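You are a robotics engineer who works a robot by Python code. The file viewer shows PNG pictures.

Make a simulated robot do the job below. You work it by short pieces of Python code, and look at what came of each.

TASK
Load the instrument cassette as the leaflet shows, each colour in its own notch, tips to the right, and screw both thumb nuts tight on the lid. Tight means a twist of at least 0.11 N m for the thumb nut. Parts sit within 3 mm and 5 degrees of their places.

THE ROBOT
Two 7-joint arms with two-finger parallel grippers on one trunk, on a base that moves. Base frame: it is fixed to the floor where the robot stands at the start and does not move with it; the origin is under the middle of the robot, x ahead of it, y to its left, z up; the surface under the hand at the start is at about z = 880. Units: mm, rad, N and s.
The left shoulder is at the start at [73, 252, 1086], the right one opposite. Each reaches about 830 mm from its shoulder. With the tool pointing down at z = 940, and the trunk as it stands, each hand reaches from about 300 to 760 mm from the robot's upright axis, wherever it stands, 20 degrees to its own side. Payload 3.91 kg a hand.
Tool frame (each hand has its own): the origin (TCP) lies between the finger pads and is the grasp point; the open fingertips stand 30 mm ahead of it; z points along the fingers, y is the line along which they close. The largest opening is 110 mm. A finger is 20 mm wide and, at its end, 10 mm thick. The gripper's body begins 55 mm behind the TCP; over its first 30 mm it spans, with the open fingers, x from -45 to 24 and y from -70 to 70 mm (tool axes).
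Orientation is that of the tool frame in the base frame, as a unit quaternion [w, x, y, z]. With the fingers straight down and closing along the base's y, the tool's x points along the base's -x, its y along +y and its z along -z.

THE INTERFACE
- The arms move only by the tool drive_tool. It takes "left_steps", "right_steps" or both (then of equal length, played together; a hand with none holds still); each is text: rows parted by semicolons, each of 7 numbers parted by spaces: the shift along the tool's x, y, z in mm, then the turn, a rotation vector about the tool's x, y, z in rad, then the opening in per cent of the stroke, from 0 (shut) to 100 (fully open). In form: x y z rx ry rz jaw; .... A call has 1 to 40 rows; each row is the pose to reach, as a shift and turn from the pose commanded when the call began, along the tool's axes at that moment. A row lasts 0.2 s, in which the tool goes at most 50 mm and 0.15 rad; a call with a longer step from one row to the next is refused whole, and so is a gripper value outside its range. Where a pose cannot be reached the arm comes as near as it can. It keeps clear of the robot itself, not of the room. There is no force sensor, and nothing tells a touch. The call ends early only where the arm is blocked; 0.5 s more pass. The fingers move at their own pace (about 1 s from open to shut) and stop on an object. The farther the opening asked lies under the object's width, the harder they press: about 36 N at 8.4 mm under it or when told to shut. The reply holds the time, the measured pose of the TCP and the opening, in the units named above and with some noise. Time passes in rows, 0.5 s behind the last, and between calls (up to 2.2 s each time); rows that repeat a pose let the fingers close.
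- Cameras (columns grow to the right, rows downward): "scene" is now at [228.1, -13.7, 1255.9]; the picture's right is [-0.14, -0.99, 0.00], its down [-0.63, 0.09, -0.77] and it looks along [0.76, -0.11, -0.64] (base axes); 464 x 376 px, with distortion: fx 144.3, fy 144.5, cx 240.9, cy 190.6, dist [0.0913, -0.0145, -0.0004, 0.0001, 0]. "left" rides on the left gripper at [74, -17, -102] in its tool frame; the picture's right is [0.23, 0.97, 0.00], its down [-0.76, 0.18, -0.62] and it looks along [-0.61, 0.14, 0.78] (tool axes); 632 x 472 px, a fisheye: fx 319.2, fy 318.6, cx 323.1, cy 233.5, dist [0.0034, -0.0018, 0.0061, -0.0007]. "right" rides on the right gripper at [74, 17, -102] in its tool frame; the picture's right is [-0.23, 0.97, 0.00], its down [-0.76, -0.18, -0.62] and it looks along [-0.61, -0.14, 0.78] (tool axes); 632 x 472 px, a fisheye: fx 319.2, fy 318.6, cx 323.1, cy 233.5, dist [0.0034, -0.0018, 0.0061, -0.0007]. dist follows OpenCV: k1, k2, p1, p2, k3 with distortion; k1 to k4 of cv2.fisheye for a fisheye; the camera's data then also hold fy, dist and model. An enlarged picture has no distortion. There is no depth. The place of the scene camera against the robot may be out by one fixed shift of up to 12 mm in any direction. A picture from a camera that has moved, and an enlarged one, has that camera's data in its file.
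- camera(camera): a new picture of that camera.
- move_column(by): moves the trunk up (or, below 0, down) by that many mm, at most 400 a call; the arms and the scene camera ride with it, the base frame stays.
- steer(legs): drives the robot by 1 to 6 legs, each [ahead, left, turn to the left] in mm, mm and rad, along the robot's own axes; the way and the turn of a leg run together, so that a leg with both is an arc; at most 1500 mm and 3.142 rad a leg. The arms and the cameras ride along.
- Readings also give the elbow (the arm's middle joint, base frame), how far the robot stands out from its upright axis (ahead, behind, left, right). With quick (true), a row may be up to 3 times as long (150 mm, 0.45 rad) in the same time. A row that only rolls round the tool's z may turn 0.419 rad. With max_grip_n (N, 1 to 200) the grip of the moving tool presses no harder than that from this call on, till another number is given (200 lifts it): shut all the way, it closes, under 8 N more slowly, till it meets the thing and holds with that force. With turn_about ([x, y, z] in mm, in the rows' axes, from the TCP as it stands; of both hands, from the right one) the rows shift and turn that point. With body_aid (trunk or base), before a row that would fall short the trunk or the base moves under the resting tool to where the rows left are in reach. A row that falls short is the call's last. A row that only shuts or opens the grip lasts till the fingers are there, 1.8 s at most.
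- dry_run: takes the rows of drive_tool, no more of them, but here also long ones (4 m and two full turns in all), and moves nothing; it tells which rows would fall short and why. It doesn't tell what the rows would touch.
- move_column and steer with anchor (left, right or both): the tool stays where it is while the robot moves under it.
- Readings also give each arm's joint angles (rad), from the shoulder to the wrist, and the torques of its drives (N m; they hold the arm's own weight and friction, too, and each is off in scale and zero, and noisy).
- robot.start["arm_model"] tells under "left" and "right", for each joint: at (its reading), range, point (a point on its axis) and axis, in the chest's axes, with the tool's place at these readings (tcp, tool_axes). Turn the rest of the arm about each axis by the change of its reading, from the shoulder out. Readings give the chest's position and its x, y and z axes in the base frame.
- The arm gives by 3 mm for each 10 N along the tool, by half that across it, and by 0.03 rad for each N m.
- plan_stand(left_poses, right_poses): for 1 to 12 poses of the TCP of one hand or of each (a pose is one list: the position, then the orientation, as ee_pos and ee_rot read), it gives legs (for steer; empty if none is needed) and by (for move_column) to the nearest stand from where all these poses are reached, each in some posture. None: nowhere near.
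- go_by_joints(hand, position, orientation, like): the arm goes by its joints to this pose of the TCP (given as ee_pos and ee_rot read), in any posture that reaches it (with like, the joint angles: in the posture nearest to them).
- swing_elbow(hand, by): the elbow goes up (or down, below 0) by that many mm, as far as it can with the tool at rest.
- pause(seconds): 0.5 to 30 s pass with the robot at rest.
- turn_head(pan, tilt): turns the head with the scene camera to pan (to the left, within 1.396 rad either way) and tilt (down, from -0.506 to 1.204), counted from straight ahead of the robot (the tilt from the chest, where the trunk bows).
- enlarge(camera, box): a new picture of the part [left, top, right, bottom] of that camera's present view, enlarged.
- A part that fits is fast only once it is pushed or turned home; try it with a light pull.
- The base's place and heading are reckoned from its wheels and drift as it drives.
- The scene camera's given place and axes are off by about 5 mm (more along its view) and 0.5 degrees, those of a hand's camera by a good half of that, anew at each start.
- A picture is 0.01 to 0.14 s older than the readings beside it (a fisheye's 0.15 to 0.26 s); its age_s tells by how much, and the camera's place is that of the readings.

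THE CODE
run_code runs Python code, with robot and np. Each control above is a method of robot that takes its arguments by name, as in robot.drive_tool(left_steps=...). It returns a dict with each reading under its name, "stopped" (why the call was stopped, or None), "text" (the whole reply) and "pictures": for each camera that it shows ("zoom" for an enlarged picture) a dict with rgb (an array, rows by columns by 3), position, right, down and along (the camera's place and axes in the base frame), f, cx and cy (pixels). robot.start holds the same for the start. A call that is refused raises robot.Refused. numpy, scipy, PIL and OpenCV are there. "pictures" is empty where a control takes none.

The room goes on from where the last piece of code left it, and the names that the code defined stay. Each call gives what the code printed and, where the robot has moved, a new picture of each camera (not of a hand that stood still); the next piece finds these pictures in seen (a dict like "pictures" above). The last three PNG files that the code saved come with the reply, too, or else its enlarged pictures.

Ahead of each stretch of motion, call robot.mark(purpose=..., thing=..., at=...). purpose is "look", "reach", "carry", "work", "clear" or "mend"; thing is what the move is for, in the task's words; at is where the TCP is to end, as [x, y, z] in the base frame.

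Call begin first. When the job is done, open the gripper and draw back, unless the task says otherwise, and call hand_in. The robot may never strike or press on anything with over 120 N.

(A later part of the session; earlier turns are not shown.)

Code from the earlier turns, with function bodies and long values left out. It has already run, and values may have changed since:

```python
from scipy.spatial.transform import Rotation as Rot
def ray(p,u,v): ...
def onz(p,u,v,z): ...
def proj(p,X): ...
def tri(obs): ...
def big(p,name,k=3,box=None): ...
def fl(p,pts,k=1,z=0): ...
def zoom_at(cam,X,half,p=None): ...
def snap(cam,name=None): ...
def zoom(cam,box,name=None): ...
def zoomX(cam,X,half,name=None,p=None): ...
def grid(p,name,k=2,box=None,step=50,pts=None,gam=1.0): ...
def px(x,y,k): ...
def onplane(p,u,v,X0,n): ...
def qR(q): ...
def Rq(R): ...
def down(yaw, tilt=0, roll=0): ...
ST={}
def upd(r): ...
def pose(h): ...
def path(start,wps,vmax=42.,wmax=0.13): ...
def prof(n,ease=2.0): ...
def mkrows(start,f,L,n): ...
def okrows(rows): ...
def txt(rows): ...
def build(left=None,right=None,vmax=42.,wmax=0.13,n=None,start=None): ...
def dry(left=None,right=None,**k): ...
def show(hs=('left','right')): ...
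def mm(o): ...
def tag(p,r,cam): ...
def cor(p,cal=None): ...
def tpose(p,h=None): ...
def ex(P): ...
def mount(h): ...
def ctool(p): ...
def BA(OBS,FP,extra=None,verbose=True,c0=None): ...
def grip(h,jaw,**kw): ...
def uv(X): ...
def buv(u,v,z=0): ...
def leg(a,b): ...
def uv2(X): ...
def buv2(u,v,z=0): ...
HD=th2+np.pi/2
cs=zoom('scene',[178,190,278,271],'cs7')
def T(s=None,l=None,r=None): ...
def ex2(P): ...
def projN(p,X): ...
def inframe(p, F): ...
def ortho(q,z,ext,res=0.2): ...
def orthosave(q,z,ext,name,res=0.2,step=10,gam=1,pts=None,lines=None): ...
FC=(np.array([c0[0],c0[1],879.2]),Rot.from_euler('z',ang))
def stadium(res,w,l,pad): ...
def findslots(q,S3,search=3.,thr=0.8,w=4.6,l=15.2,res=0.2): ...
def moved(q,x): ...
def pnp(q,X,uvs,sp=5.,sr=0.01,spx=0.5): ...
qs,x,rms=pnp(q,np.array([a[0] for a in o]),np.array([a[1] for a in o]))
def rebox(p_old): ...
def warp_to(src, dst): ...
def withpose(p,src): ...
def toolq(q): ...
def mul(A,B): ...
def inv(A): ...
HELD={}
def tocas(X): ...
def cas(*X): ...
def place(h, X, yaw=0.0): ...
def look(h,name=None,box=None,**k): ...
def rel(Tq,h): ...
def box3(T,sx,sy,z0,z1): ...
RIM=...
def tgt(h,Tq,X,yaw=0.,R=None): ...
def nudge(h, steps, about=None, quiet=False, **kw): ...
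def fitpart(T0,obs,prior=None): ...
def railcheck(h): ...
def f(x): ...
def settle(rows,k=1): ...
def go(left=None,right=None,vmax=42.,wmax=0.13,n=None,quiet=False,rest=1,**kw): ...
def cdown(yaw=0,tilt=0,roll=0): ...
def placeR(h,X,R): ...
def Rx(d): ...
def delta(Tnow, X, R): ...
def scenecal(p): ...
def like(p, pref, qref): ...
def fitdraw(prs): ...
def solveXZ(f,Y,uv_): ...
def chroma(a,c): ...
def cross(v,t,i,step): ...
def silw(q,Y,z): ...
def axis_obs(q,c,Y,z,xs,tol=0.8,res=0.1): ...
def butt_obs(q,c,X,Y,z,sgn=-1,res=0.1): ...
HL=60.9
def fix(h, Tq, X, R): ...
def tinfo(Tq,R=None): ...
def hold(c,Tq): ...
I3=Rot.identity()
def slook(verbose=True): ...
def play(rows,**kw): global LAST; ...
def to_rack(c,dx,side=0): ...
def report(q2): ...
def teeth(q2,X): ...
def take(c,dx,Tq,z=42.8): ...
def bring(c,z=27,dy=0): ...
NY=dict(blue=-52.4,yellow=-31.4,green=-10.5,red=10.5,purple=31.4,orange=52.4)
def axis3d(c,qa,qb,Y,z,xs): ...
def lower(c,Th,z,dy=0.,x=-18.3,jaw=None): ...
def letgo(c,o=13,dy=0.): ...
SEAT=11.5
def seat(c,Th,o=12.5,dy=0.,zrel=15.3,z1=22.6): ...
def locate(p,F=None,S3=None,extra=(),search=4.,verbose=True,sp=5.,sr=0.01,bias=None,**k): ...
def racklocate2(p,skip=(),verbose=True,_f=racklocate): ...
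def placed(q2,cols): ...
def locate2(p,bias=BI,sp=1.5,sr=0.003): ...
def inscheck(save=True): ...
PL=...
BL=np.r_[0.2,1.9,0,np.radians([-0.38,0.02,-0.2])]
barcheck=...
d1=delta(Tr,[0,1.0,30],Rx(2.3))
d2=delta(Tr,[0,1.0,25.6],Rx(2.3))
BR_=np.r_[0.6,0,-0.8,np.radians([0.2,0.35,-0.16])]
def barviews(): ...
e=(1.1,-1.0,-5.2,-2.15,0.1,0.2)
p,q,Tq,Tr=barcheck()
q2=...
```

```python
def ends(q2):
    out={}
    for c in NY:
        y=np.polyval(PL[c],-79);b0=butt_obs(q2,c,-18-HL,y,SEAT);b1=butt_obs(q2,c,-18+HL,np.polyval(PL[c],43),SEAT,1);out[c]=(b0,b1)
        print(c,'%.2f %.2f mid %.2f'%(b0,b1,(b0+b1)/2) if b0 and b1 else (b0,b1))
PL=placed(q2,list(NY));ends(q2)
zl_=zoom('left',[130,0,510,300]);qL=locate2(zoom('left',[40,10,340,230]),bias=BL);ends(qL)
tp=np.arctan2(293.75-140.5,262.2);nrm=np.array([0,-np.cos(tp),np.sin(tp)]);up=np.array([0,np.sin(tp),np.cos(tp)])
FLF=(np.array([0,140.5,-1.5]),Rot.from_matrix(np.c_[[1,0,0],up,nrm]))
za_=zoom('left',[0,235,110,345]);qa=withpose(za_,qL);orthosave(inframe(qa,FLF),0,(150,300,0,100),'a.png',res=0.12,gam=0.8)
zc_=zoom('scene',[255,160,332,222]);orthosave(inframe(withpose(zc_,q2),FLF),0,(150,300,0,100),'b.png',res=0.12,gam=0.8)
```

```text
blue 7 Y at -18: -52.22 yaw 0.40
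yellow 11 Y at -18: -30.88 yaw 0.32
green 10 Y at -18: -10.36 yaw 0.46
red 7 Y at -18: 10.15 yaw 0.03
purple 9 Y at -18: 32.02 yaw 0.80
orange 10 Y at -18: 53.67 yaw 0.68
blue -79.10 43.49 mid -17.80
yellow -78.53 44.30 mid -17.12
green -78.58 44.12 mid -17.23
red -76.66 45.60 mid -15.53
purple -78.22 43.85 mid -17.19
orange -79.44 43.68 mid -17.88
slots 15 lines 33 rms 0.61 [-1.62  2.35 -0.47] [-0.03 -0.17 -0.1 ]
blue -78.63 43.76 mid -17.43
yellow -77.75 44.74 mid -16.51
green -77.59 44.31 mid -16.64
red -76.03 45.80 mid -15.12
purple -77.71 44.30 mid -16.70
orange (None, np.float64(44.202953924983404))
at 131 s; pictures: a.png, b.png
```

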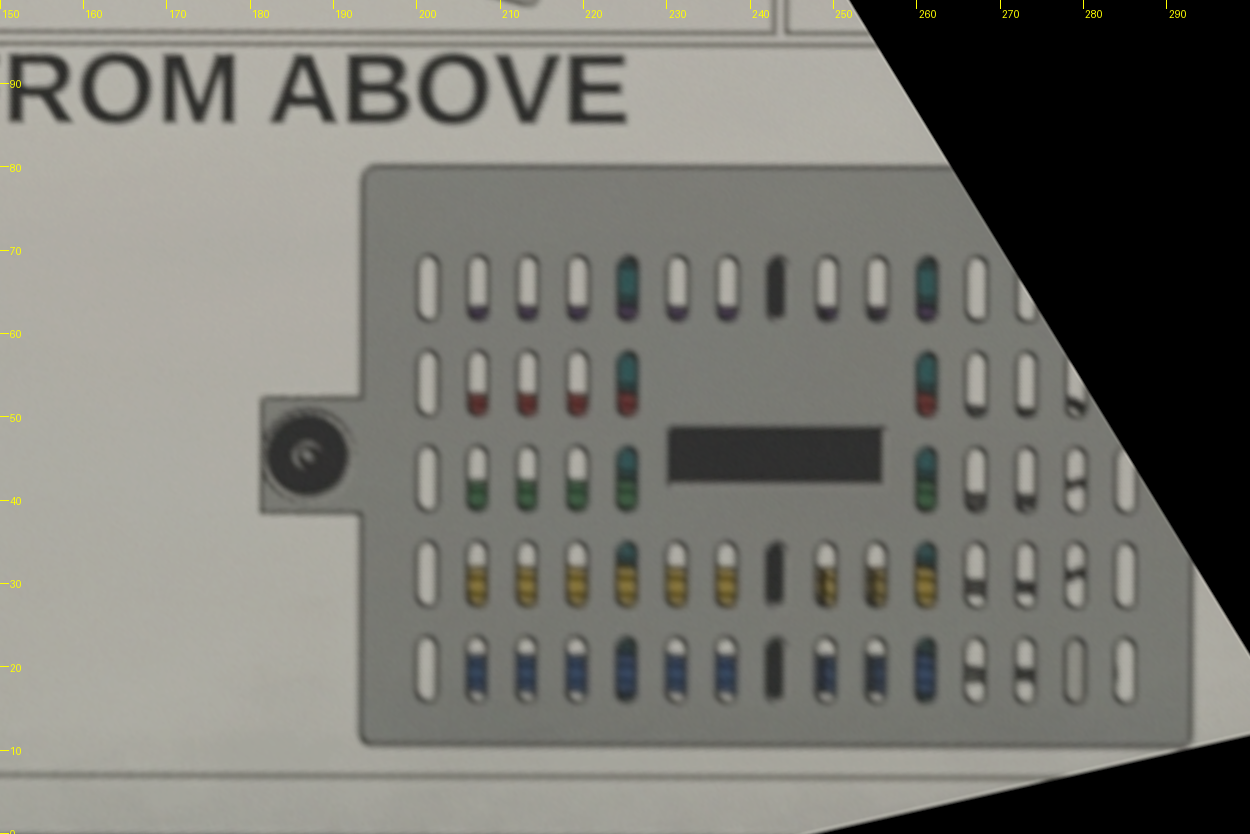

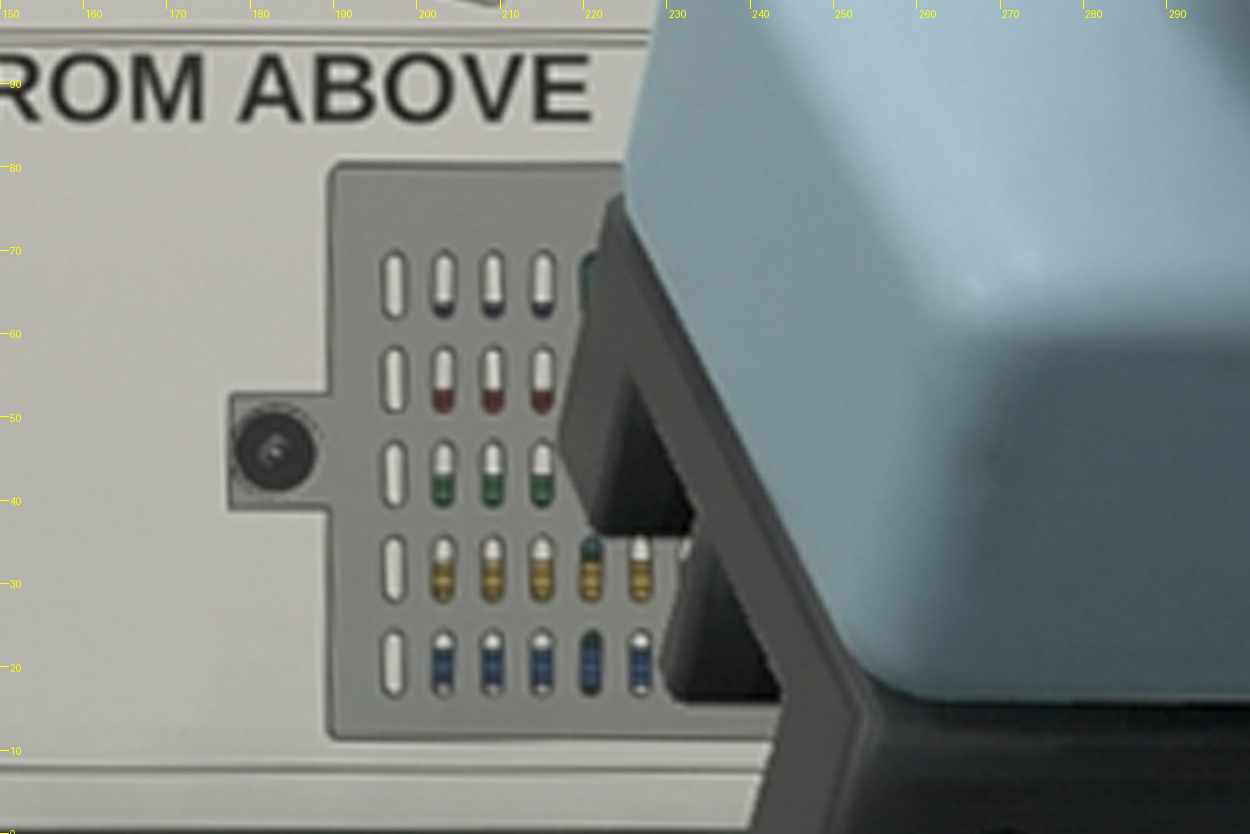

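```python
import inspect
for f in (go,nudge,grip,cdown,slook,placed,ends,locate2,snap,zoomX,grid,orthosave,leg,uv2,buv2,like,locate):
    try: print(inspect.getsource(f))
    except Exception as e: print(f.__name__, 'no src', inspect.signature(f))
show('left');show('right')
```

```text
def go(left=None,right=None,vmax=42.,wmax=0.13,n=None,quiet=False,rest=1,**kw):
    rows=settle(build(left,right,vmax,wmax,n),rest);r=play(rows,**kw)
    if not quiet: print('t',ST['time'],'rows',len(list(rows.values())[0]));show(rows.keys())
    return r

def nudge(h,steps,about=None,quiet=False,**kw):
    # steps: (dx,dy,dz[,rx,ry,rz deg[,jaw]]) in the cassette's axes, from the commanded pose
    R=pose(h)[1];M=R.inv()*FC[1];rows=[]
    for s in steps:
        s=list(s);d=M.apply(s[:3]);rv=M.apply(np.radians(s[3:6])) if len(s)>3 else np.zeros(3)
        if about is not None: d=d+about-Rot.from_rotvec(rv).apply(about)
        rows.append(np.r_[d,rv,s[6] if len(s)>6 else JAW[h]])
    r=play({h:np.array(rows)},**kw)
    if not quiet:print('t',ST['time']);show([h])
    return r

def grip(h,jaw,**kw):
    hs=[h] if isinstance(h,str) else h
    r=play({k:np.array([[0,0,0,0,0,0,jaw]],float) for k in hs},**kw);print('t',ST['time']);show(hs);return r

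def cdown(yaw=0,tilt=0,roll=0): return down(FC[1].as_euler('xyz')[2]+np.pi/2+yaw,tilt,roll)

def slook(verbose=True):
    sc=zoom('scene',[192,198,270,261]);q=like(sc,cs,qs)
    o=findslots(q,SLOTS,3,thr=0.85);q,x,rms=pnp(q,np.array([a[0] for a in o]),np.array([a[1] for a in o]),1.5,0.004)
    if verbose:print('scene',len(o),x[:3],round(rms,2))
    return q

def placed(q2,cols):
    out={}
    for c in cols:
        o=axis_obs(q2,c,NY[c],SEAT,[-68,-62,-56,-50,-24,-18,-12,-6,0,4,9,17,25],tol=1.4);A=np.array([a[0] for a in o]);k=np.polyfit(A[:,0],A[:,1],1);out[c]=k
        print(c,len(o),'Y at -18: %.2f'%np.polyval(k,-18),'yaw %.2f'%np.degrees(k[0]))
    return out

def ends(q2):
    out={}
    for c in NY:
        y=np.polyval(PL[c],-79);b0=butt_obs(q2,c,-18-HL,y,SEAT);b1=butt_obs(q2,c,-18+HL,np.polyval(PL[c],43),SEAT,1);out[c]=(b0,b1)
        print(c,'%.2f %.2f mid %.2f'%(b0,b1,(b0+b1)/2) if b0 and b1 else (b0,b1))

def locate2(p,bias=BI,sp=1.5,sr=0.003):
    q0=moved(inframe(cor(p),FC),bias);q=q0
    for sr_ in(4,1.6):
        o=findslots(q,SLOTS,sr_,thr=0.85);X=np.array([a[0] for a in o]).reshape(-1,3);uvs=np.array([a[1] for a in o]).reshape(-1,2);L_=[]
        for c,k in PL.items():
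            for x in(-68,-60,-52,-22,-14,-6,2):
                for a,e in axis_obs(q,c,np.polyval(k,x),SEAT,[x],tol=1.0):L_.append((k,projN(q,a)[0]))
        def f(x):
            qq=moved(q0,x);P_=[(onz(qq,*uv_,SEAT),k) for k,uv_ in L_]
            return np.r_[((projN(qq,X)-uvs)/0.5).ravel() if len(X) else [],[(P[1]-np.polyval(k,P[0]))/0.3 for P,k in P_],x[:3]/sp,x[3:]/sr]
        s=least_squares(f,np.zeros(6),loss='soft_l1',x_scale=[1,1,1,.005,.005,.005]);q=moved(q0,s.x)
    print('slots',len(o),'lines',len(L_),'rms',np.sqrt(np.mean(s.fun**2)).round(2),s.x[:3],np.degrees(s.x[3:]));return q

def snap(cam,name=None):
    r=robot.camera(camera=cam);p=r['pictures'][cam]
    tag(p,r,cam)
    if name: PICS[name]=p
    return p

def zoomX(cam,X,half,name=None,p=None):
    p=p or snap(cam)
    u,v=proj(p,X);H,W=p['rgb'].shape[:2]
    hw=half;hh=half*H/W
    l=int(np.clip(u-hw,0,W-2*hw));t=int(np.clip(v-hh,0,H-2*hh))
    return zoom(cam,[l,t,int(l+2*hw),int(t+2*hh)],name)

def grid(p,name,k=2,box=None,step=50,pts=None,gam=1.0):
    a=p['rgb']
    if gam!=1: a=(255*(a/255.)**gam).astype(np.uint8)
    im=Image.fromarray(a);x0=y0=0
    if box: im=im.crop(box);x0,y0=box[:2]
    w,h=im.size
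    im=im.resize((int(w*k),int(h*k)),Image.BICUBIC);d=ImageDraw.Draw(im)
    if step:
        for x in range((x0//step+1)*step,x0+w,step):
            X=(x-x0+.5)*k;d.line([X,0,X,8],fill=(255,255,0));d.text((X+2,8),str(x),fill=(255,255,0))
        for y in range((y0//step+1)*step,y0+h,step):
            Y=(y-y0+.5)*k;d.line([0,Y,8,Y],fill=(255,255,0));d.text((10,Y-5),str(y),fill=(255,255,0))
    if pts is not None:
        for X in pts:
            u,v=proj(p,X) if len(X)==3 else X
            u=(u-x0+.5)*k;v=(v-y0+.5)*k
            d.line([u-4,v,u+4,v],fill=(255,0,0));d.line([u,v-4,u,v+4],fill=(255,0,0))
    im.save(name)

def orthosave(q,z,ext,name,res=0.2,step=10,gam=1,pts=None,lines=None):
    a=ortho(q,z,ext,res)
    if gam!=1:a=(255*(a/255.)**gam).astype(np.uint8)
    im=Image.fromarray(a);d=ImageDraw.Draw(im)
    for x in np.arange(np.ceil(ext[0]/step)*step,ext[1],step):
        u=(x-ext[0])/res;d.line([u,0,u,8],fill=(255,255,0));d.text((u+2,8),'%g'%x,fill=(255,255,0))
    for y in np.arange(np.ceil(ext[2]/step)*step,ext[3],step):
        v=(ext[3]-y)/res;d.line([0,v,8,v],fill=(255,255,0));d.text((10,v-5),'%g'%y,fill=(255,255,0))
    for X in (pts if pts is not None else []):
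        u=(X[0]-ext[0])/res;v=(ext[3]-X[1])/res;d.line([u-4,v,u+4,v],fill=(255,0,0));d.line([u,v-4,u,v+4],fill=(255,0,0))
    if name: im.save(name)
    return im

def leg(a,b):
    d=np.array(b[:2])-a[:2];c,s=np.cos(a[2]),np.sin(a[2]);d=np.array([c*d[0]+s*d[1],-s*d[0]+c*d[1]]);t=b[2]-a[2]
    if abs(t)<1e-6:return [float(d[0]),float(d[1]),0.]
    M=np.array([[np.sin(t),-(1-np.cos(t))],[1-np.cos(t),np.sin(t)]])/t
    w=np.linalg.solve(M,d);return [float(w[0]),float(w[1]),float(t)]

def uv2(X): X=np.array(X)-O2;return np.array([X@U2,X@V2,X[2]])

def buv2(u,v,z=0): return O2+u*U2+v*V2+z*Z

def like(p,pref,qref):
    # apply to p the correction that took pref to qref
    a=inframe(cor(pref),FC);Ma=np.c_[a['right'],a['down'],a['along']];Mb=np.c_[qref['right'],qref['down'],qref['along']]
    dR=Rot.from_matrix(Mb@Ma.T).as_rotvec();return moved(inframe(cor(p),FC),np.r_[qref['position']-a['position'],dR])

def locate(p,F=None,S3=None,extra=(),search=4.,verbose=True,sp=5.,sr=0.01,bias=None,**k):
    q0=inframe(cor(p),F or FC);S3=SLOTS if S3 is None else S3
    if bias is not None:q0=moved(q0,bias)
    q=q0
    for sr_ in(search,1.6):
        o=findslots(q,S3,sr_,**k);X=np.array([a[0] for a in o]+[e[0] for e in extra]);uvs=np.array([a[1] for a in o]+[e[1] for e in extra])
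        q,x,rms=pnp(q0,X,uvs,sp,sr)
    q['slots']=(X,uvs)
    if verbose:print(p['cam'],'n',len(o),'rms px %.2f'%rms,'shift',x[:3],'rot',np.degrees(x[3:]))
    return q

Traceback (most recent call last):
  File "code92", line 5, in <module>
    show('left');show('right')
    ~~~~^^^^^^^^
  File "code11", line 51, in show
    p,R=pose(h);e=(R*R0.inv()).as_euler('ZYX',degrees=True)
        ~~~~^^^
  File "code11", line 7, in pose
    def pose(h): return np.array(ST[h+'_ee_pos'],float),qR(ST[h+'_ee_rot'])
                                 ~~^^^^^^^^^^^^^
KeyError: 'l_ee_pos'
at 131 s; pictures: none, as the robot has not moved
```

```python
show(['left','right'])
q2=slook();PL=placed(q2,list(NY));ends(q2)
orthosave(q2,11.5,(-130,130,-80,80),'a.png',res=0.22,gam=0.9)
p=snap('scene');grid(p,'b.png',2.2)
p=snap('left');grid(p,'c.png',1.6)
print(NY)
```

```text
left [1137.5 -472.8 1035.3] yaw,tilt,roll [78.72 -0.16 -0.02] open 35.1 q [2.335, 0.686, -1.428, 1.934, -1.293, 1.775, -1.838]
right [1438.2 -572.8 1031.3] yaw,tilt,roll [78.55  0.25 -0.06] open 38.1 q [2.306, 0.7, -1.372, 2.061, -1.279, 1.782, -1.744]
scene 3 [-0.36 -0.12 -0.05] 0.17
blue 6 Y at -18: -52.18 yaw 0.36
yellow 11 Y at -18: -30.89 yaw 0.33
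green 10 Y at -18: -10.37 yaw 0.47
red 8 Y at -18: 10.37 yaw 0.42
purple 10 Y at -18: 31.99 yaw 0.71
orange 10 Y at -18: 53.68 yaw 0.69
blue -79.14 43.49 mid -17.82
yellow -78.53 44.29 mid -17.12
green -78.56 44.12 mid -17.22
red -76.62 45.60 mid -15.51
purple -78.24 43.83 mid -17.20
orange -79.42 43.65 mid -17.88
{'blue': -52.4, 'yellow': -31.4, 'green': -10.5, 'red': 10.5, 'purple': 31.4, 'orange': 52.4}
at 131 s; pictures: a.png, b.png, c.png
```

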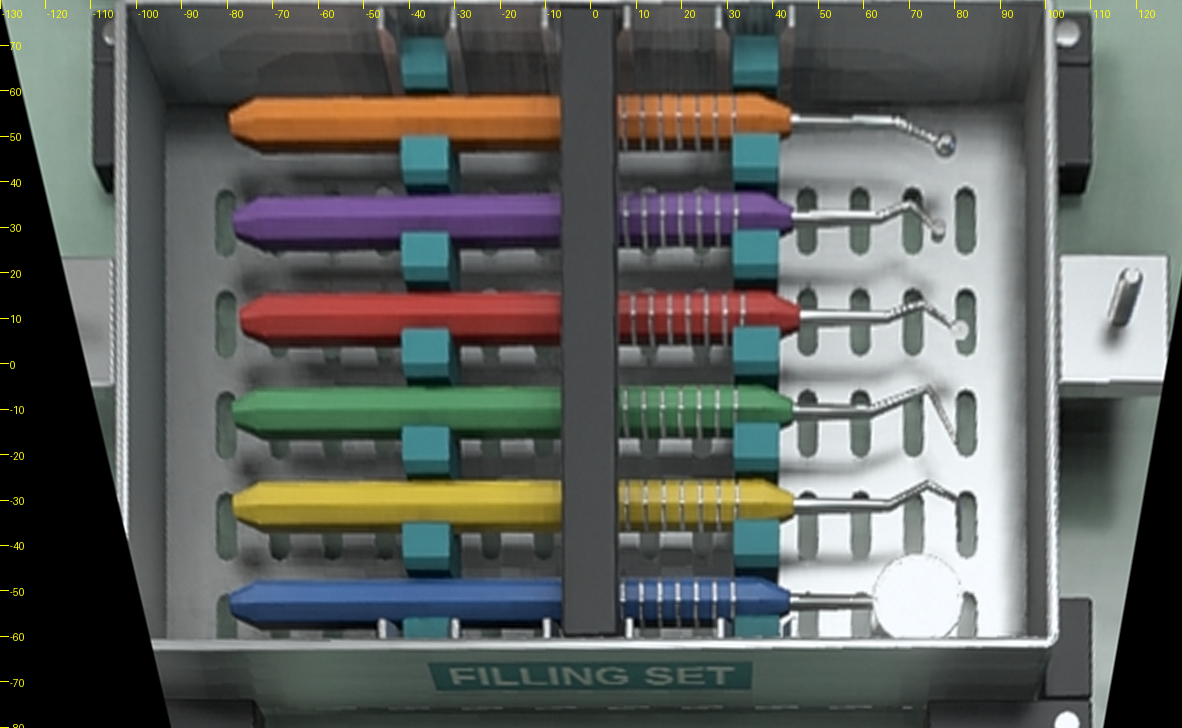

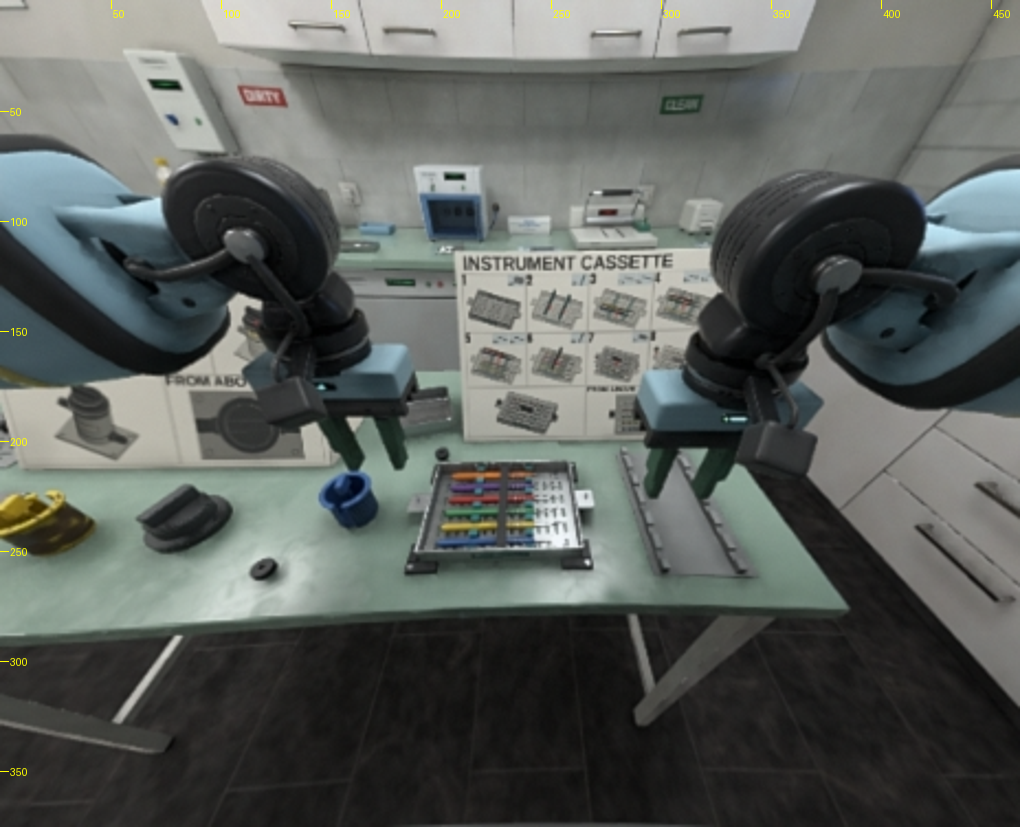

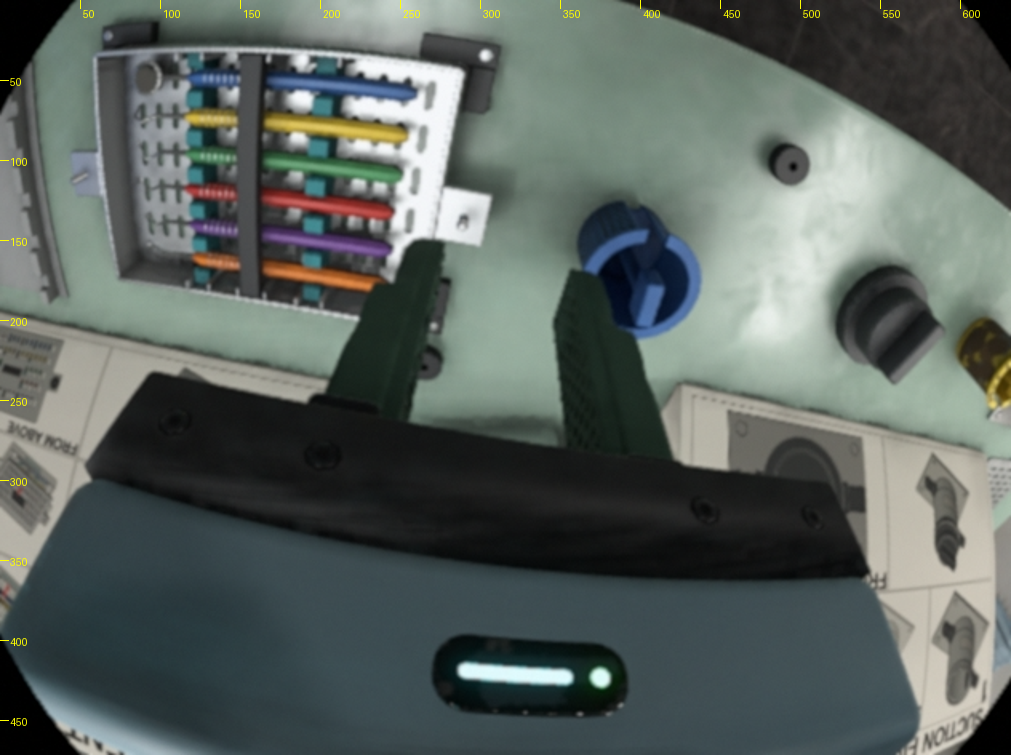

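```python
print(RIM)
pr=snap('right');grid(pr,'c.png',1.6)
qr=locate2(pr,BR_,sp=3,sr=0.005)
print(toolq(qr))
zr=zoomX('right',cas(75,5,11),60);qz=like(zr,pr,qr)
orthosave(qz,11.5,(35,135,-30,45),'a.png',res=0.1,step=5,gam=1.3)
zs=zoom('scene',[235,212,275,244]);qs2=like(zs,cs,qs)
orthosave(q2,11.5,(35,135,-30,45),'b.png',res=0.1,step=5,gam=1.3)
```

```text
[[-98.4, -68.3, 24.7], [-98.4, 68.3, 24.7], [98.4, -68.3, 24.7], [98.4, 68.3, 24.7], [-8.6, -65, 23.5], [-28.6, -65, 23.5], [-43.5, -65, 23.5], [-8.6, 65, 23.5], [-28.6, 65, 23.5], [-43.5, 65, 23.5], [8.6, -65, 23.5], [28.6, -65, 23.5], [43.5, -65, 23.5], [8.6, 65, 23.5], [28.6, 65, 23.5], [43.5, 65, 23.5]]
slots 7 lines 15 rms 0.84 [-2.73  1.07 -1.79] [-0.14  0.04 -0.18]
(array([183.15, -58.3 , 148.18]), Rotation.from_matrix(array([[-0.01, -1.  , -0.  ],
                            [-1.  ,  0.01,  0.  ],
                            [-0.  ,  0.  , -1.  ]])))
at 131 s; pictures: c.png, a.png, b.png
```

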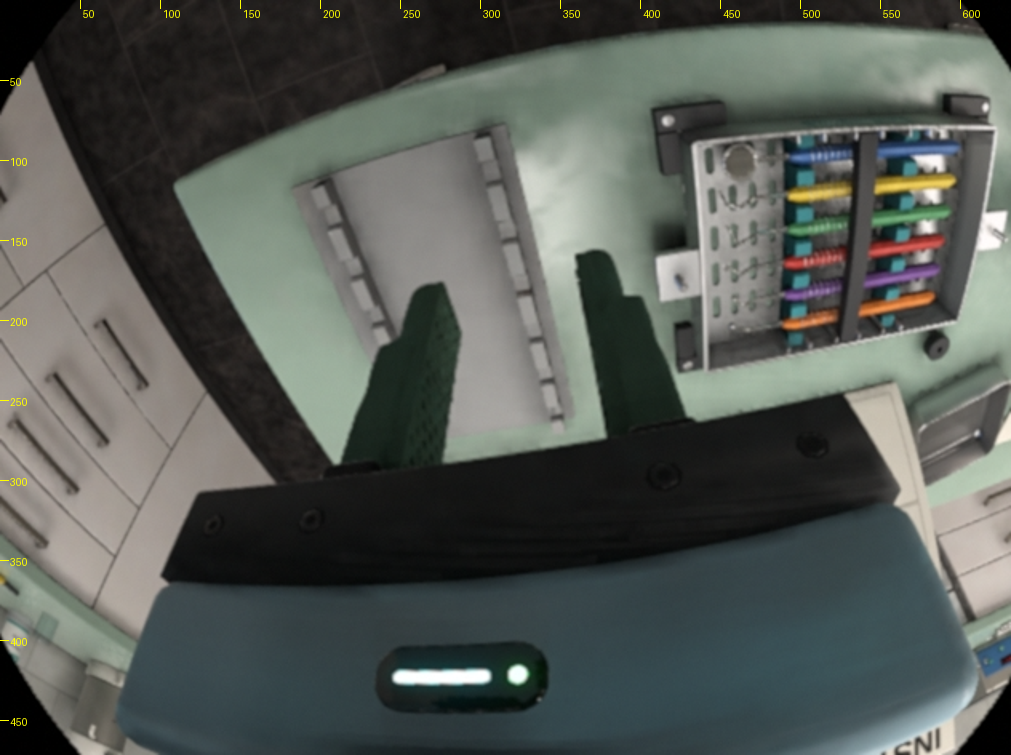

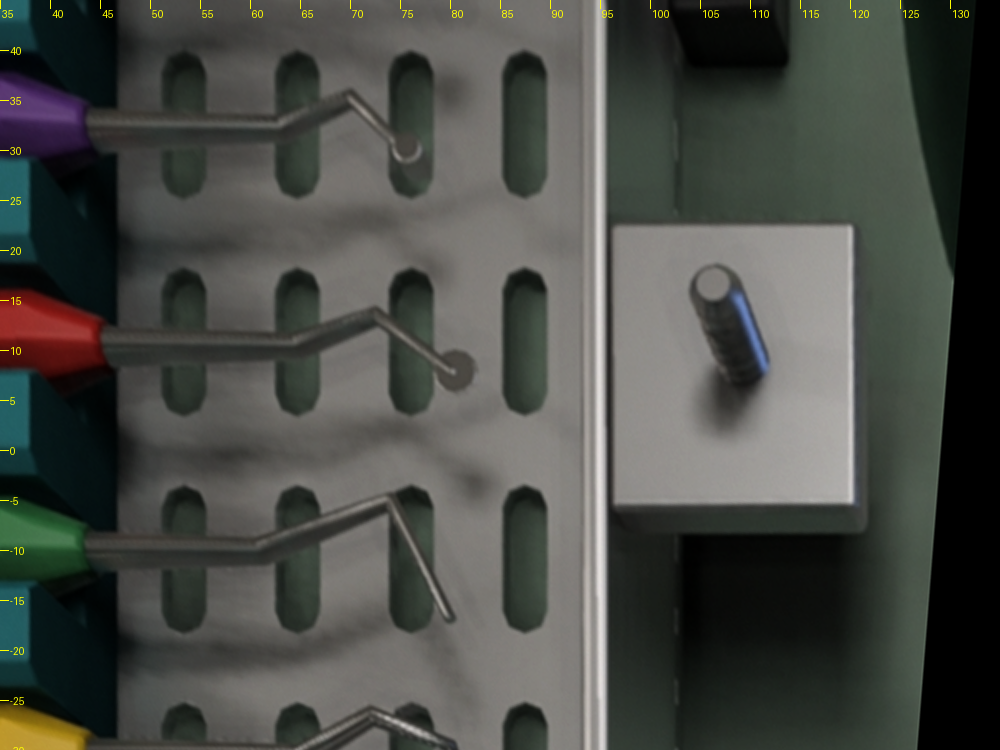

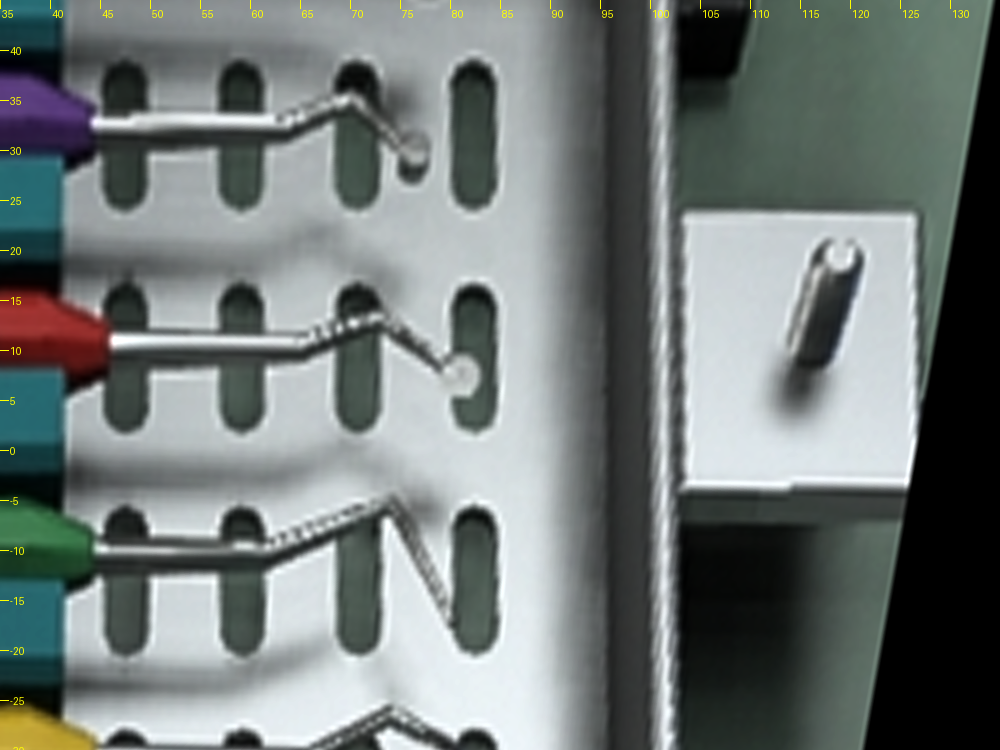

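```python
robot.mark(purpose='mend',thing='red instrument',at=[float(v) for v in cas(116.3,8,38)])
go(right=[(cas(122,2,92),cdown(0),38),(cas(117.3,6,66),cdown(0),38,20)],rest=2)
pr=snap('right');qr=locate2(pr,BR_,sp=3,sr=0.005);T=toolq(qr);print(T[0],(T[1]*(FC[1].inv()*cdown(0)).inv()).as_rotvec(degrees=True),tocas(pose('right')[0]),ST['right_opening'])
grid(pr,'c.png',1.6)
q2=slook()
orthosave(q2,33,(35,175,-40,55),'b.png',res=0.14,step=5,gam=1.0)
```

```text
t 132.2 rows 7
right [1383.3 -495.1  943.4] yaw,tilt,roll [78.97 -0.15 -0.18] open 41.2 q [2.149, 0.466, -1.487, 1.805, -1.508, 1.665, -1.819]
slots 6 lines 23 rms 0.98 [-1.93 -0.68 -0.26] [-0.2  -0.26 -0.11]
[115.13   6.69  63.22] [-0.1  -0.06  0.13] [116.31   5.95  64.2 ] 41.2
scene 2 [-0.27  0.24 -0.23] 0.2
at 132 s; pictures: scene, right, c.png, b.png
```

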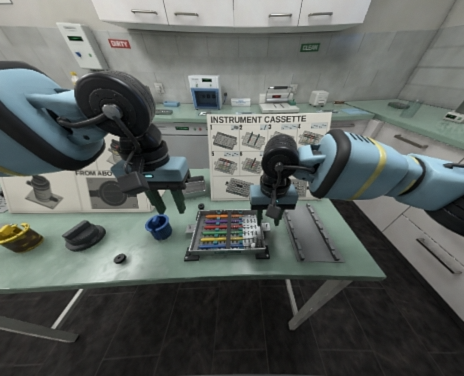

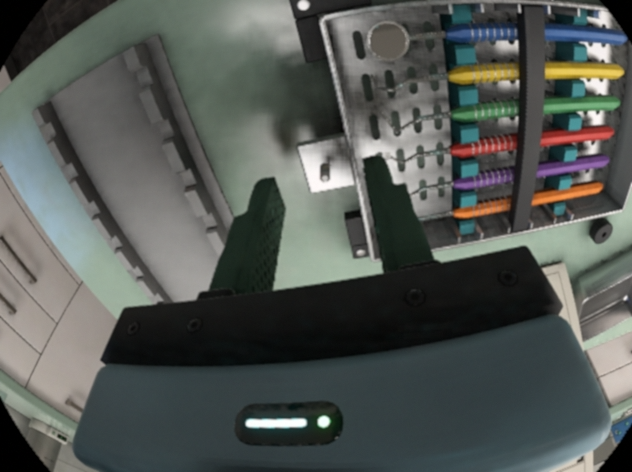

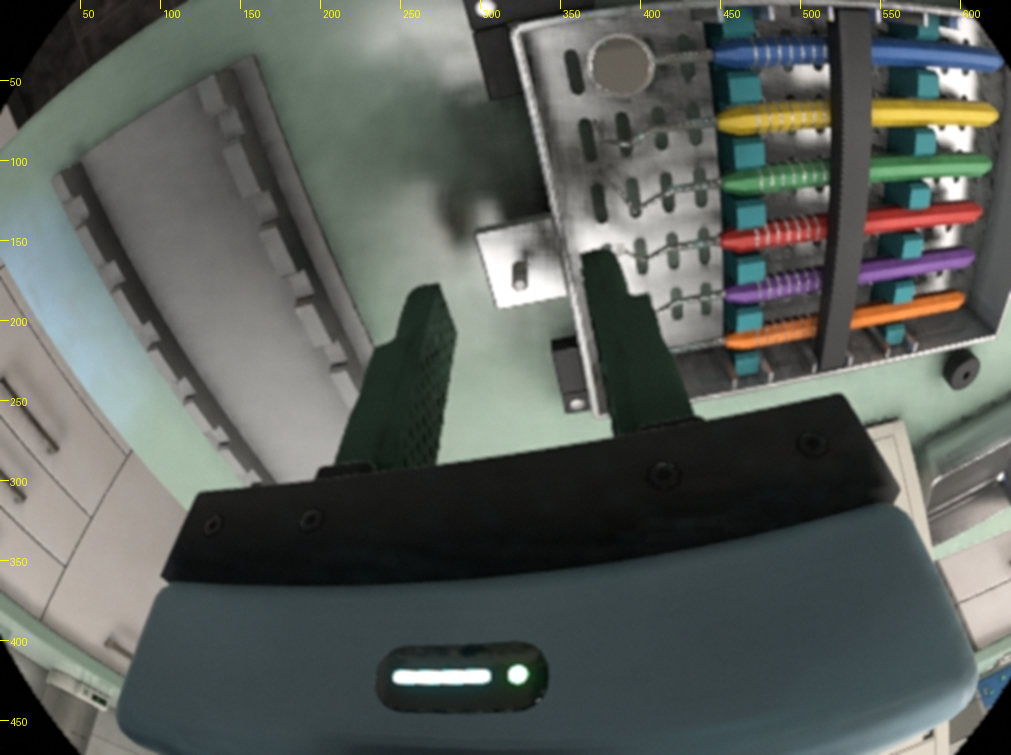

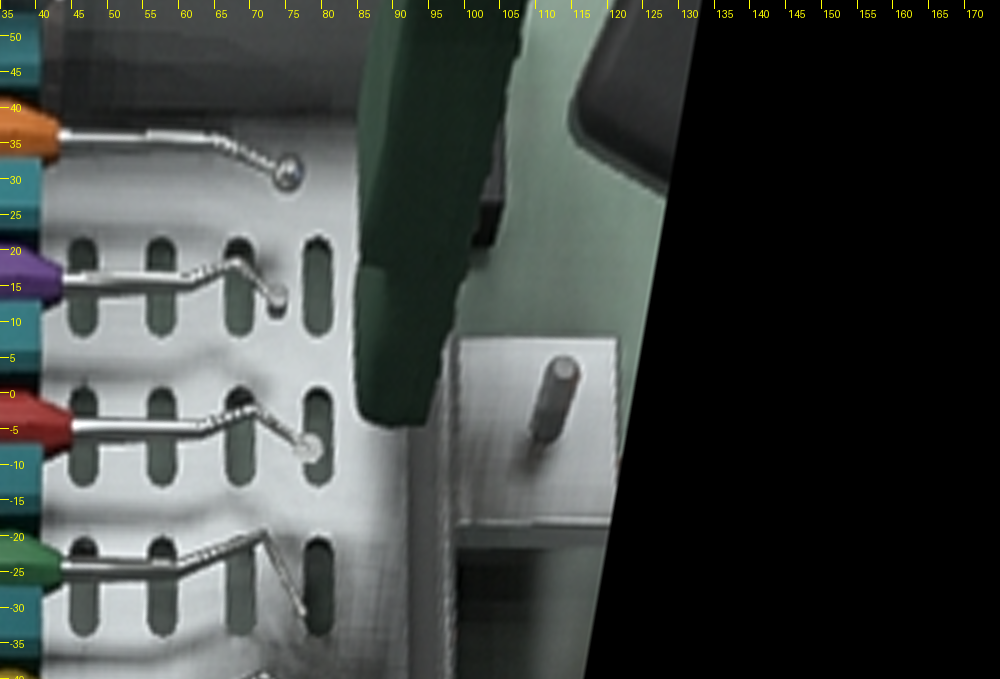

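```python
nudge('right',[(1,1,-8),(1,1.3,-18),(1,1.3,-25),(1,1.3,-25),(-1,1.3,-25),(-3.3,1.3,-25),(-3.3,1.3,-25),(-3.3,1.3,-25)])
pr=snap('right');qr=locate2(pr,BR_,sp=3,sr=0.005);T=toolq(qr);print(T[0],tocas(pose('right')[0]))
q2=slook();ends(q2)
orthosave(q2,11.5,(-95,125,-40,60),'b.png',res=0.19,step=5,gam=1.0)
```

```text
t 133.9
right [1380.7 -495.   917.7] yaw,tilt,roll [78.97 -0.15 -0.18] open 41.2 q [2.133, 0.463, -1.531, 1.808, -1.536, 1.618, -1.813]
slots 4 lines 8 rms 0.78 [-1.   -0.37  0.2 ] [-0.22 -0.23 -0.18]
[113.25   6.29  38.26] [113.74   5.54  38.5 ]
Traceback (most recent call last):
  File "code59", line 8, in slook
    o=findslots(q,SLOTS,3,thr=0.85);q,x,rms=pnp(q,np.array([a[0] for a in o]),np.array([a[1] for a in o]),1.5,0.004)
                                            ~~~^^^^^^^^^^^^^^^^^^^^^^^^^^^^^^^^^^^^^^^^^^^^^^^^^^^^^^^^^^^^^^^^^^^^^
  File "code30", line 25, in pnp
    s=least_squares(f,np.zeros(6),loss='soft_l1',x_scale=[1,1,1,.005,.005,.005]);return moved(q,s.x),s.x,np.sqrt(np.mean(s.fun[:-6]**2))*spx
  File "code30", line 24, in <lambda>
    f=lambda x:np.r_[((projN(moved(q,x),X)-uvs)/spx).ravel(),x[:3]/sp,x[3:]/sr]
                       ~~~~~^^^^^^^^^^^^^^
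  File "code29", line 3, in projN
    X=np.atleast_2d(X)-np.array(p['position']);c=np.c_[X@p['right'],X@p['down'],X@p['along']]
      ~~~~~~~~~~~~~~~~^~~~~~~~~~~~~~~~~~~~~~~~
ValueError: operands could not be broadcast together with shapes (1,0) (3,)
at 134 s; pictures: scene, right, 374_zoom.png
```

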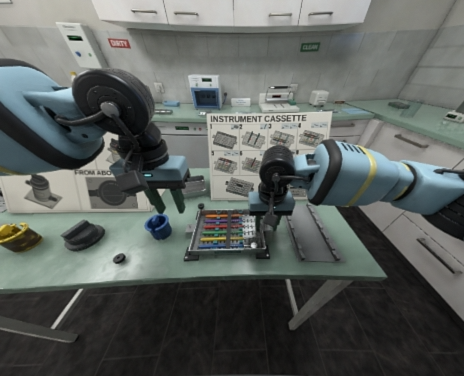

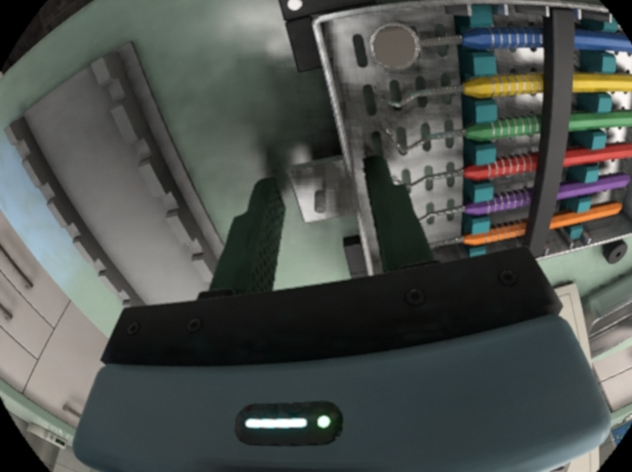

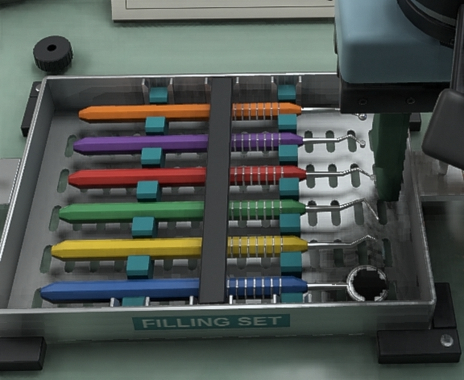

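```python
def slook2():
    sc=zoom('scene',[192,198,270,261]);return moved(like(sc,cs,qs),np.array([-0.3,0,-0.1,0,0,0]))
q2=slook2();ends(q2)
orthosave(q2,11.5,(-95,125,-40,60),'b.png',res=0.19,step=5,gam=1.0)
```

```text
blue -78.99 43.79 mid -17.60
yellow -78.12 44.71 mid -16.71
green -78.27 44.30 mid -16.99
red -76.93 45.22 mid -15.85
purple -77.96 44.24 mid -16.86
orange -79.25 43.95 mid -17.65
at 134 s; pictures: b.png
```

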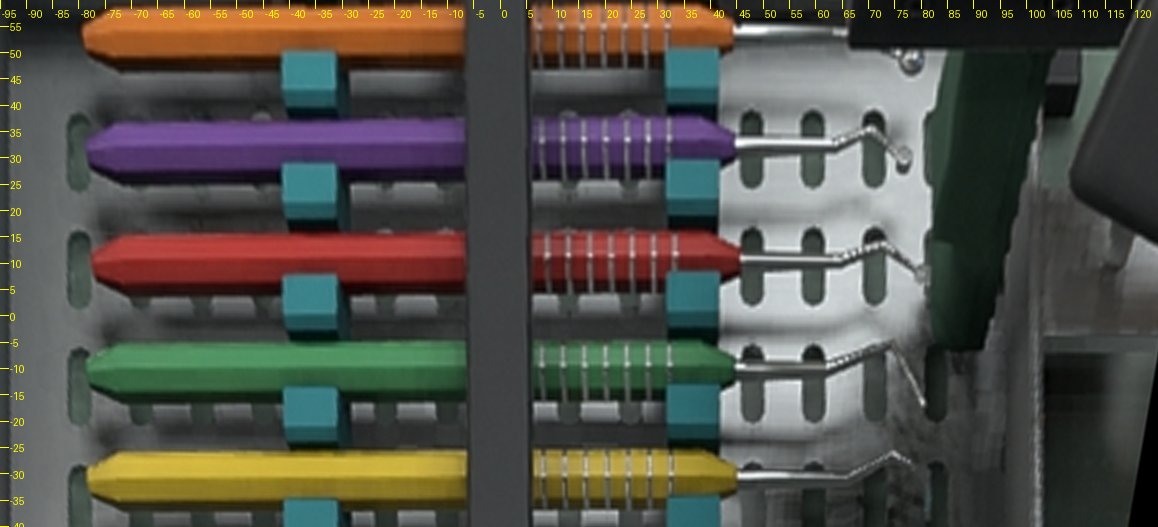

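```python
nudge('right',[(-1,0,0),(-2,0,0),(-2,0,0)])
q2=slook2();ends(q2)
orthosave(q2,11.5,(-95,125,-40,60),'b.png',res=0.19,step=5,gam=1.0)
```

```text
t 134.6
right [1378.7 -495.   917.7] yaw,tilt,roll [78.97 -0.15 -0.18] open 41.2 q [2.133, 0.459, -1.531, 1.806, -1.536, 1.618, -1.812]
blue -78.93 43.67 mid -17.63
yellow -78.19 44.70 mid -16.74
green -78.29 44.29 mid -17.00
red -78.51 43.91 mid -17.30
purple -77.96 44.22 mid -16.87
orange -79.25 43.93 mid -17.66
at 135 s; pictures: scene, b.png
```

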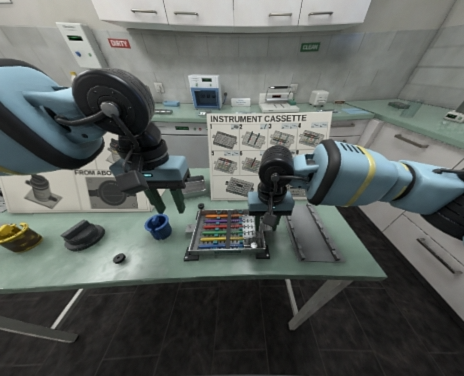

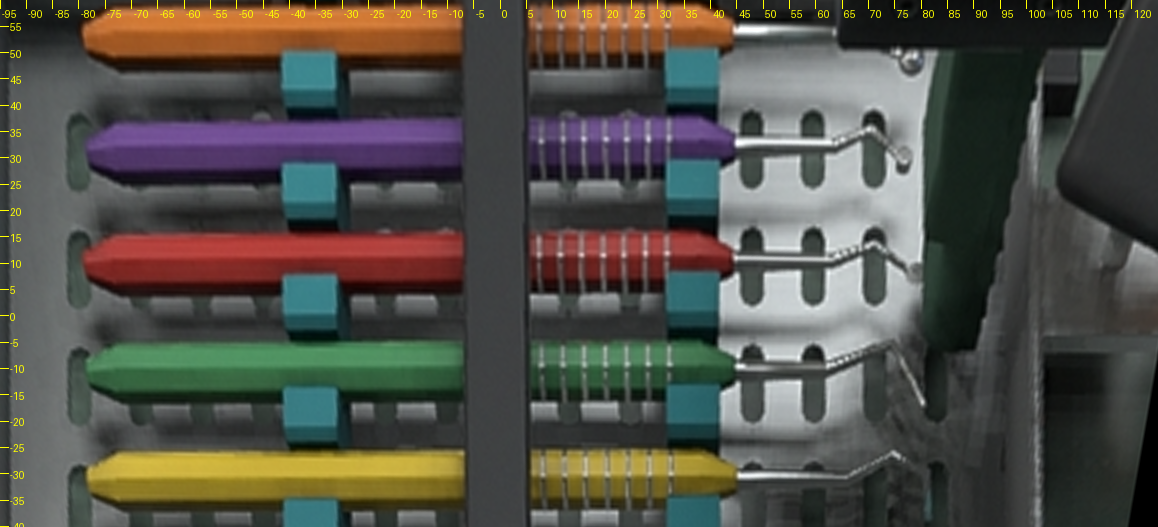

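```python
robot.mark(purpose='clear',thing='red instrument',at=[float(v) for v in cas(170,-60,160)])
p0=tocas(pose('right')[0])
nudge('right',[(2.5,0,0),(3,0,10),(3,0,35),(10,-8,65),(28,-30,95),(48,-55,115),(58,-66,122)])
q2=slook();PL=placed(q2,list(NY));ends(q2)
p=snap('scene');grid(p,'b.png',2.2)
print({k:ST[k] for k in ST if 'base' in k or 'stand' in k or 'elbow' in k})
print(HD,uv2([ST['base_position'][0],ST['base_position'][1],0]) if 'base_position' in ST else list(ST.keys()))
```

```text
t 136.5
right [1422.2 -571.7 1044.1] yaw,tilt,roll [79.04  0.02 -0.16] open 41.2 q [2.388, 0.653, -1.417, 2.028, -1.223, 1.758, -1.737]
scene 3 [-0.31 -0.2  -0.07] 0.1
blue 6 Y at -18: -52.30 yaw 0.48
yellow 10 Y at -18: -30.91 yaw 0.43
green 10 Y at -18: -10.50 yaw 0.37
red 10 Y at -18: 10.29 yaw 0.35
purple 10 Y at -18: 31.83 yaw 0.74
orange 10 Y at -18: 53.48 yaw 0.61
blue -79.24 43.40 mid -17.92
yellow -78.48 44.52 mid -16.98
green -78.57 44.00 mid -17.29
red -78.85 43.38 mid -17.74
purple -78.19 44.01 mid -17.09
orange -79.51 43.68 mid -17.91
{'left_elbow': [842.1, -524.0, 1156.0], 'right_elbow': [1694.9, -707.5, 1167.3], 'stands out': [498.0, 306.0, 506.0, 497.0]}
1.3788101090755203 ['stopped', 'time', 'left_ee_pos', 'left_ee_rot', 'left_opening', 'left_joint angles', 'left_joint torques', 'left_elbow', 'right_ee_pos', 'right_ee_rot', 'right_opening', 'right_joint angles', 'right_joint torques', 'right_elbow', 'trunk travel left (down, up)', 'robot x, y, heading', 'stands out', 'chest position', 'chest axes', 'head pan, tilt', 'arm_model', "left joints allow a turn about the tool's z of", "right joints allow a turn about the tool's z of", 'cut short']
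at 136 s; pictures: scene, right, b.png
```

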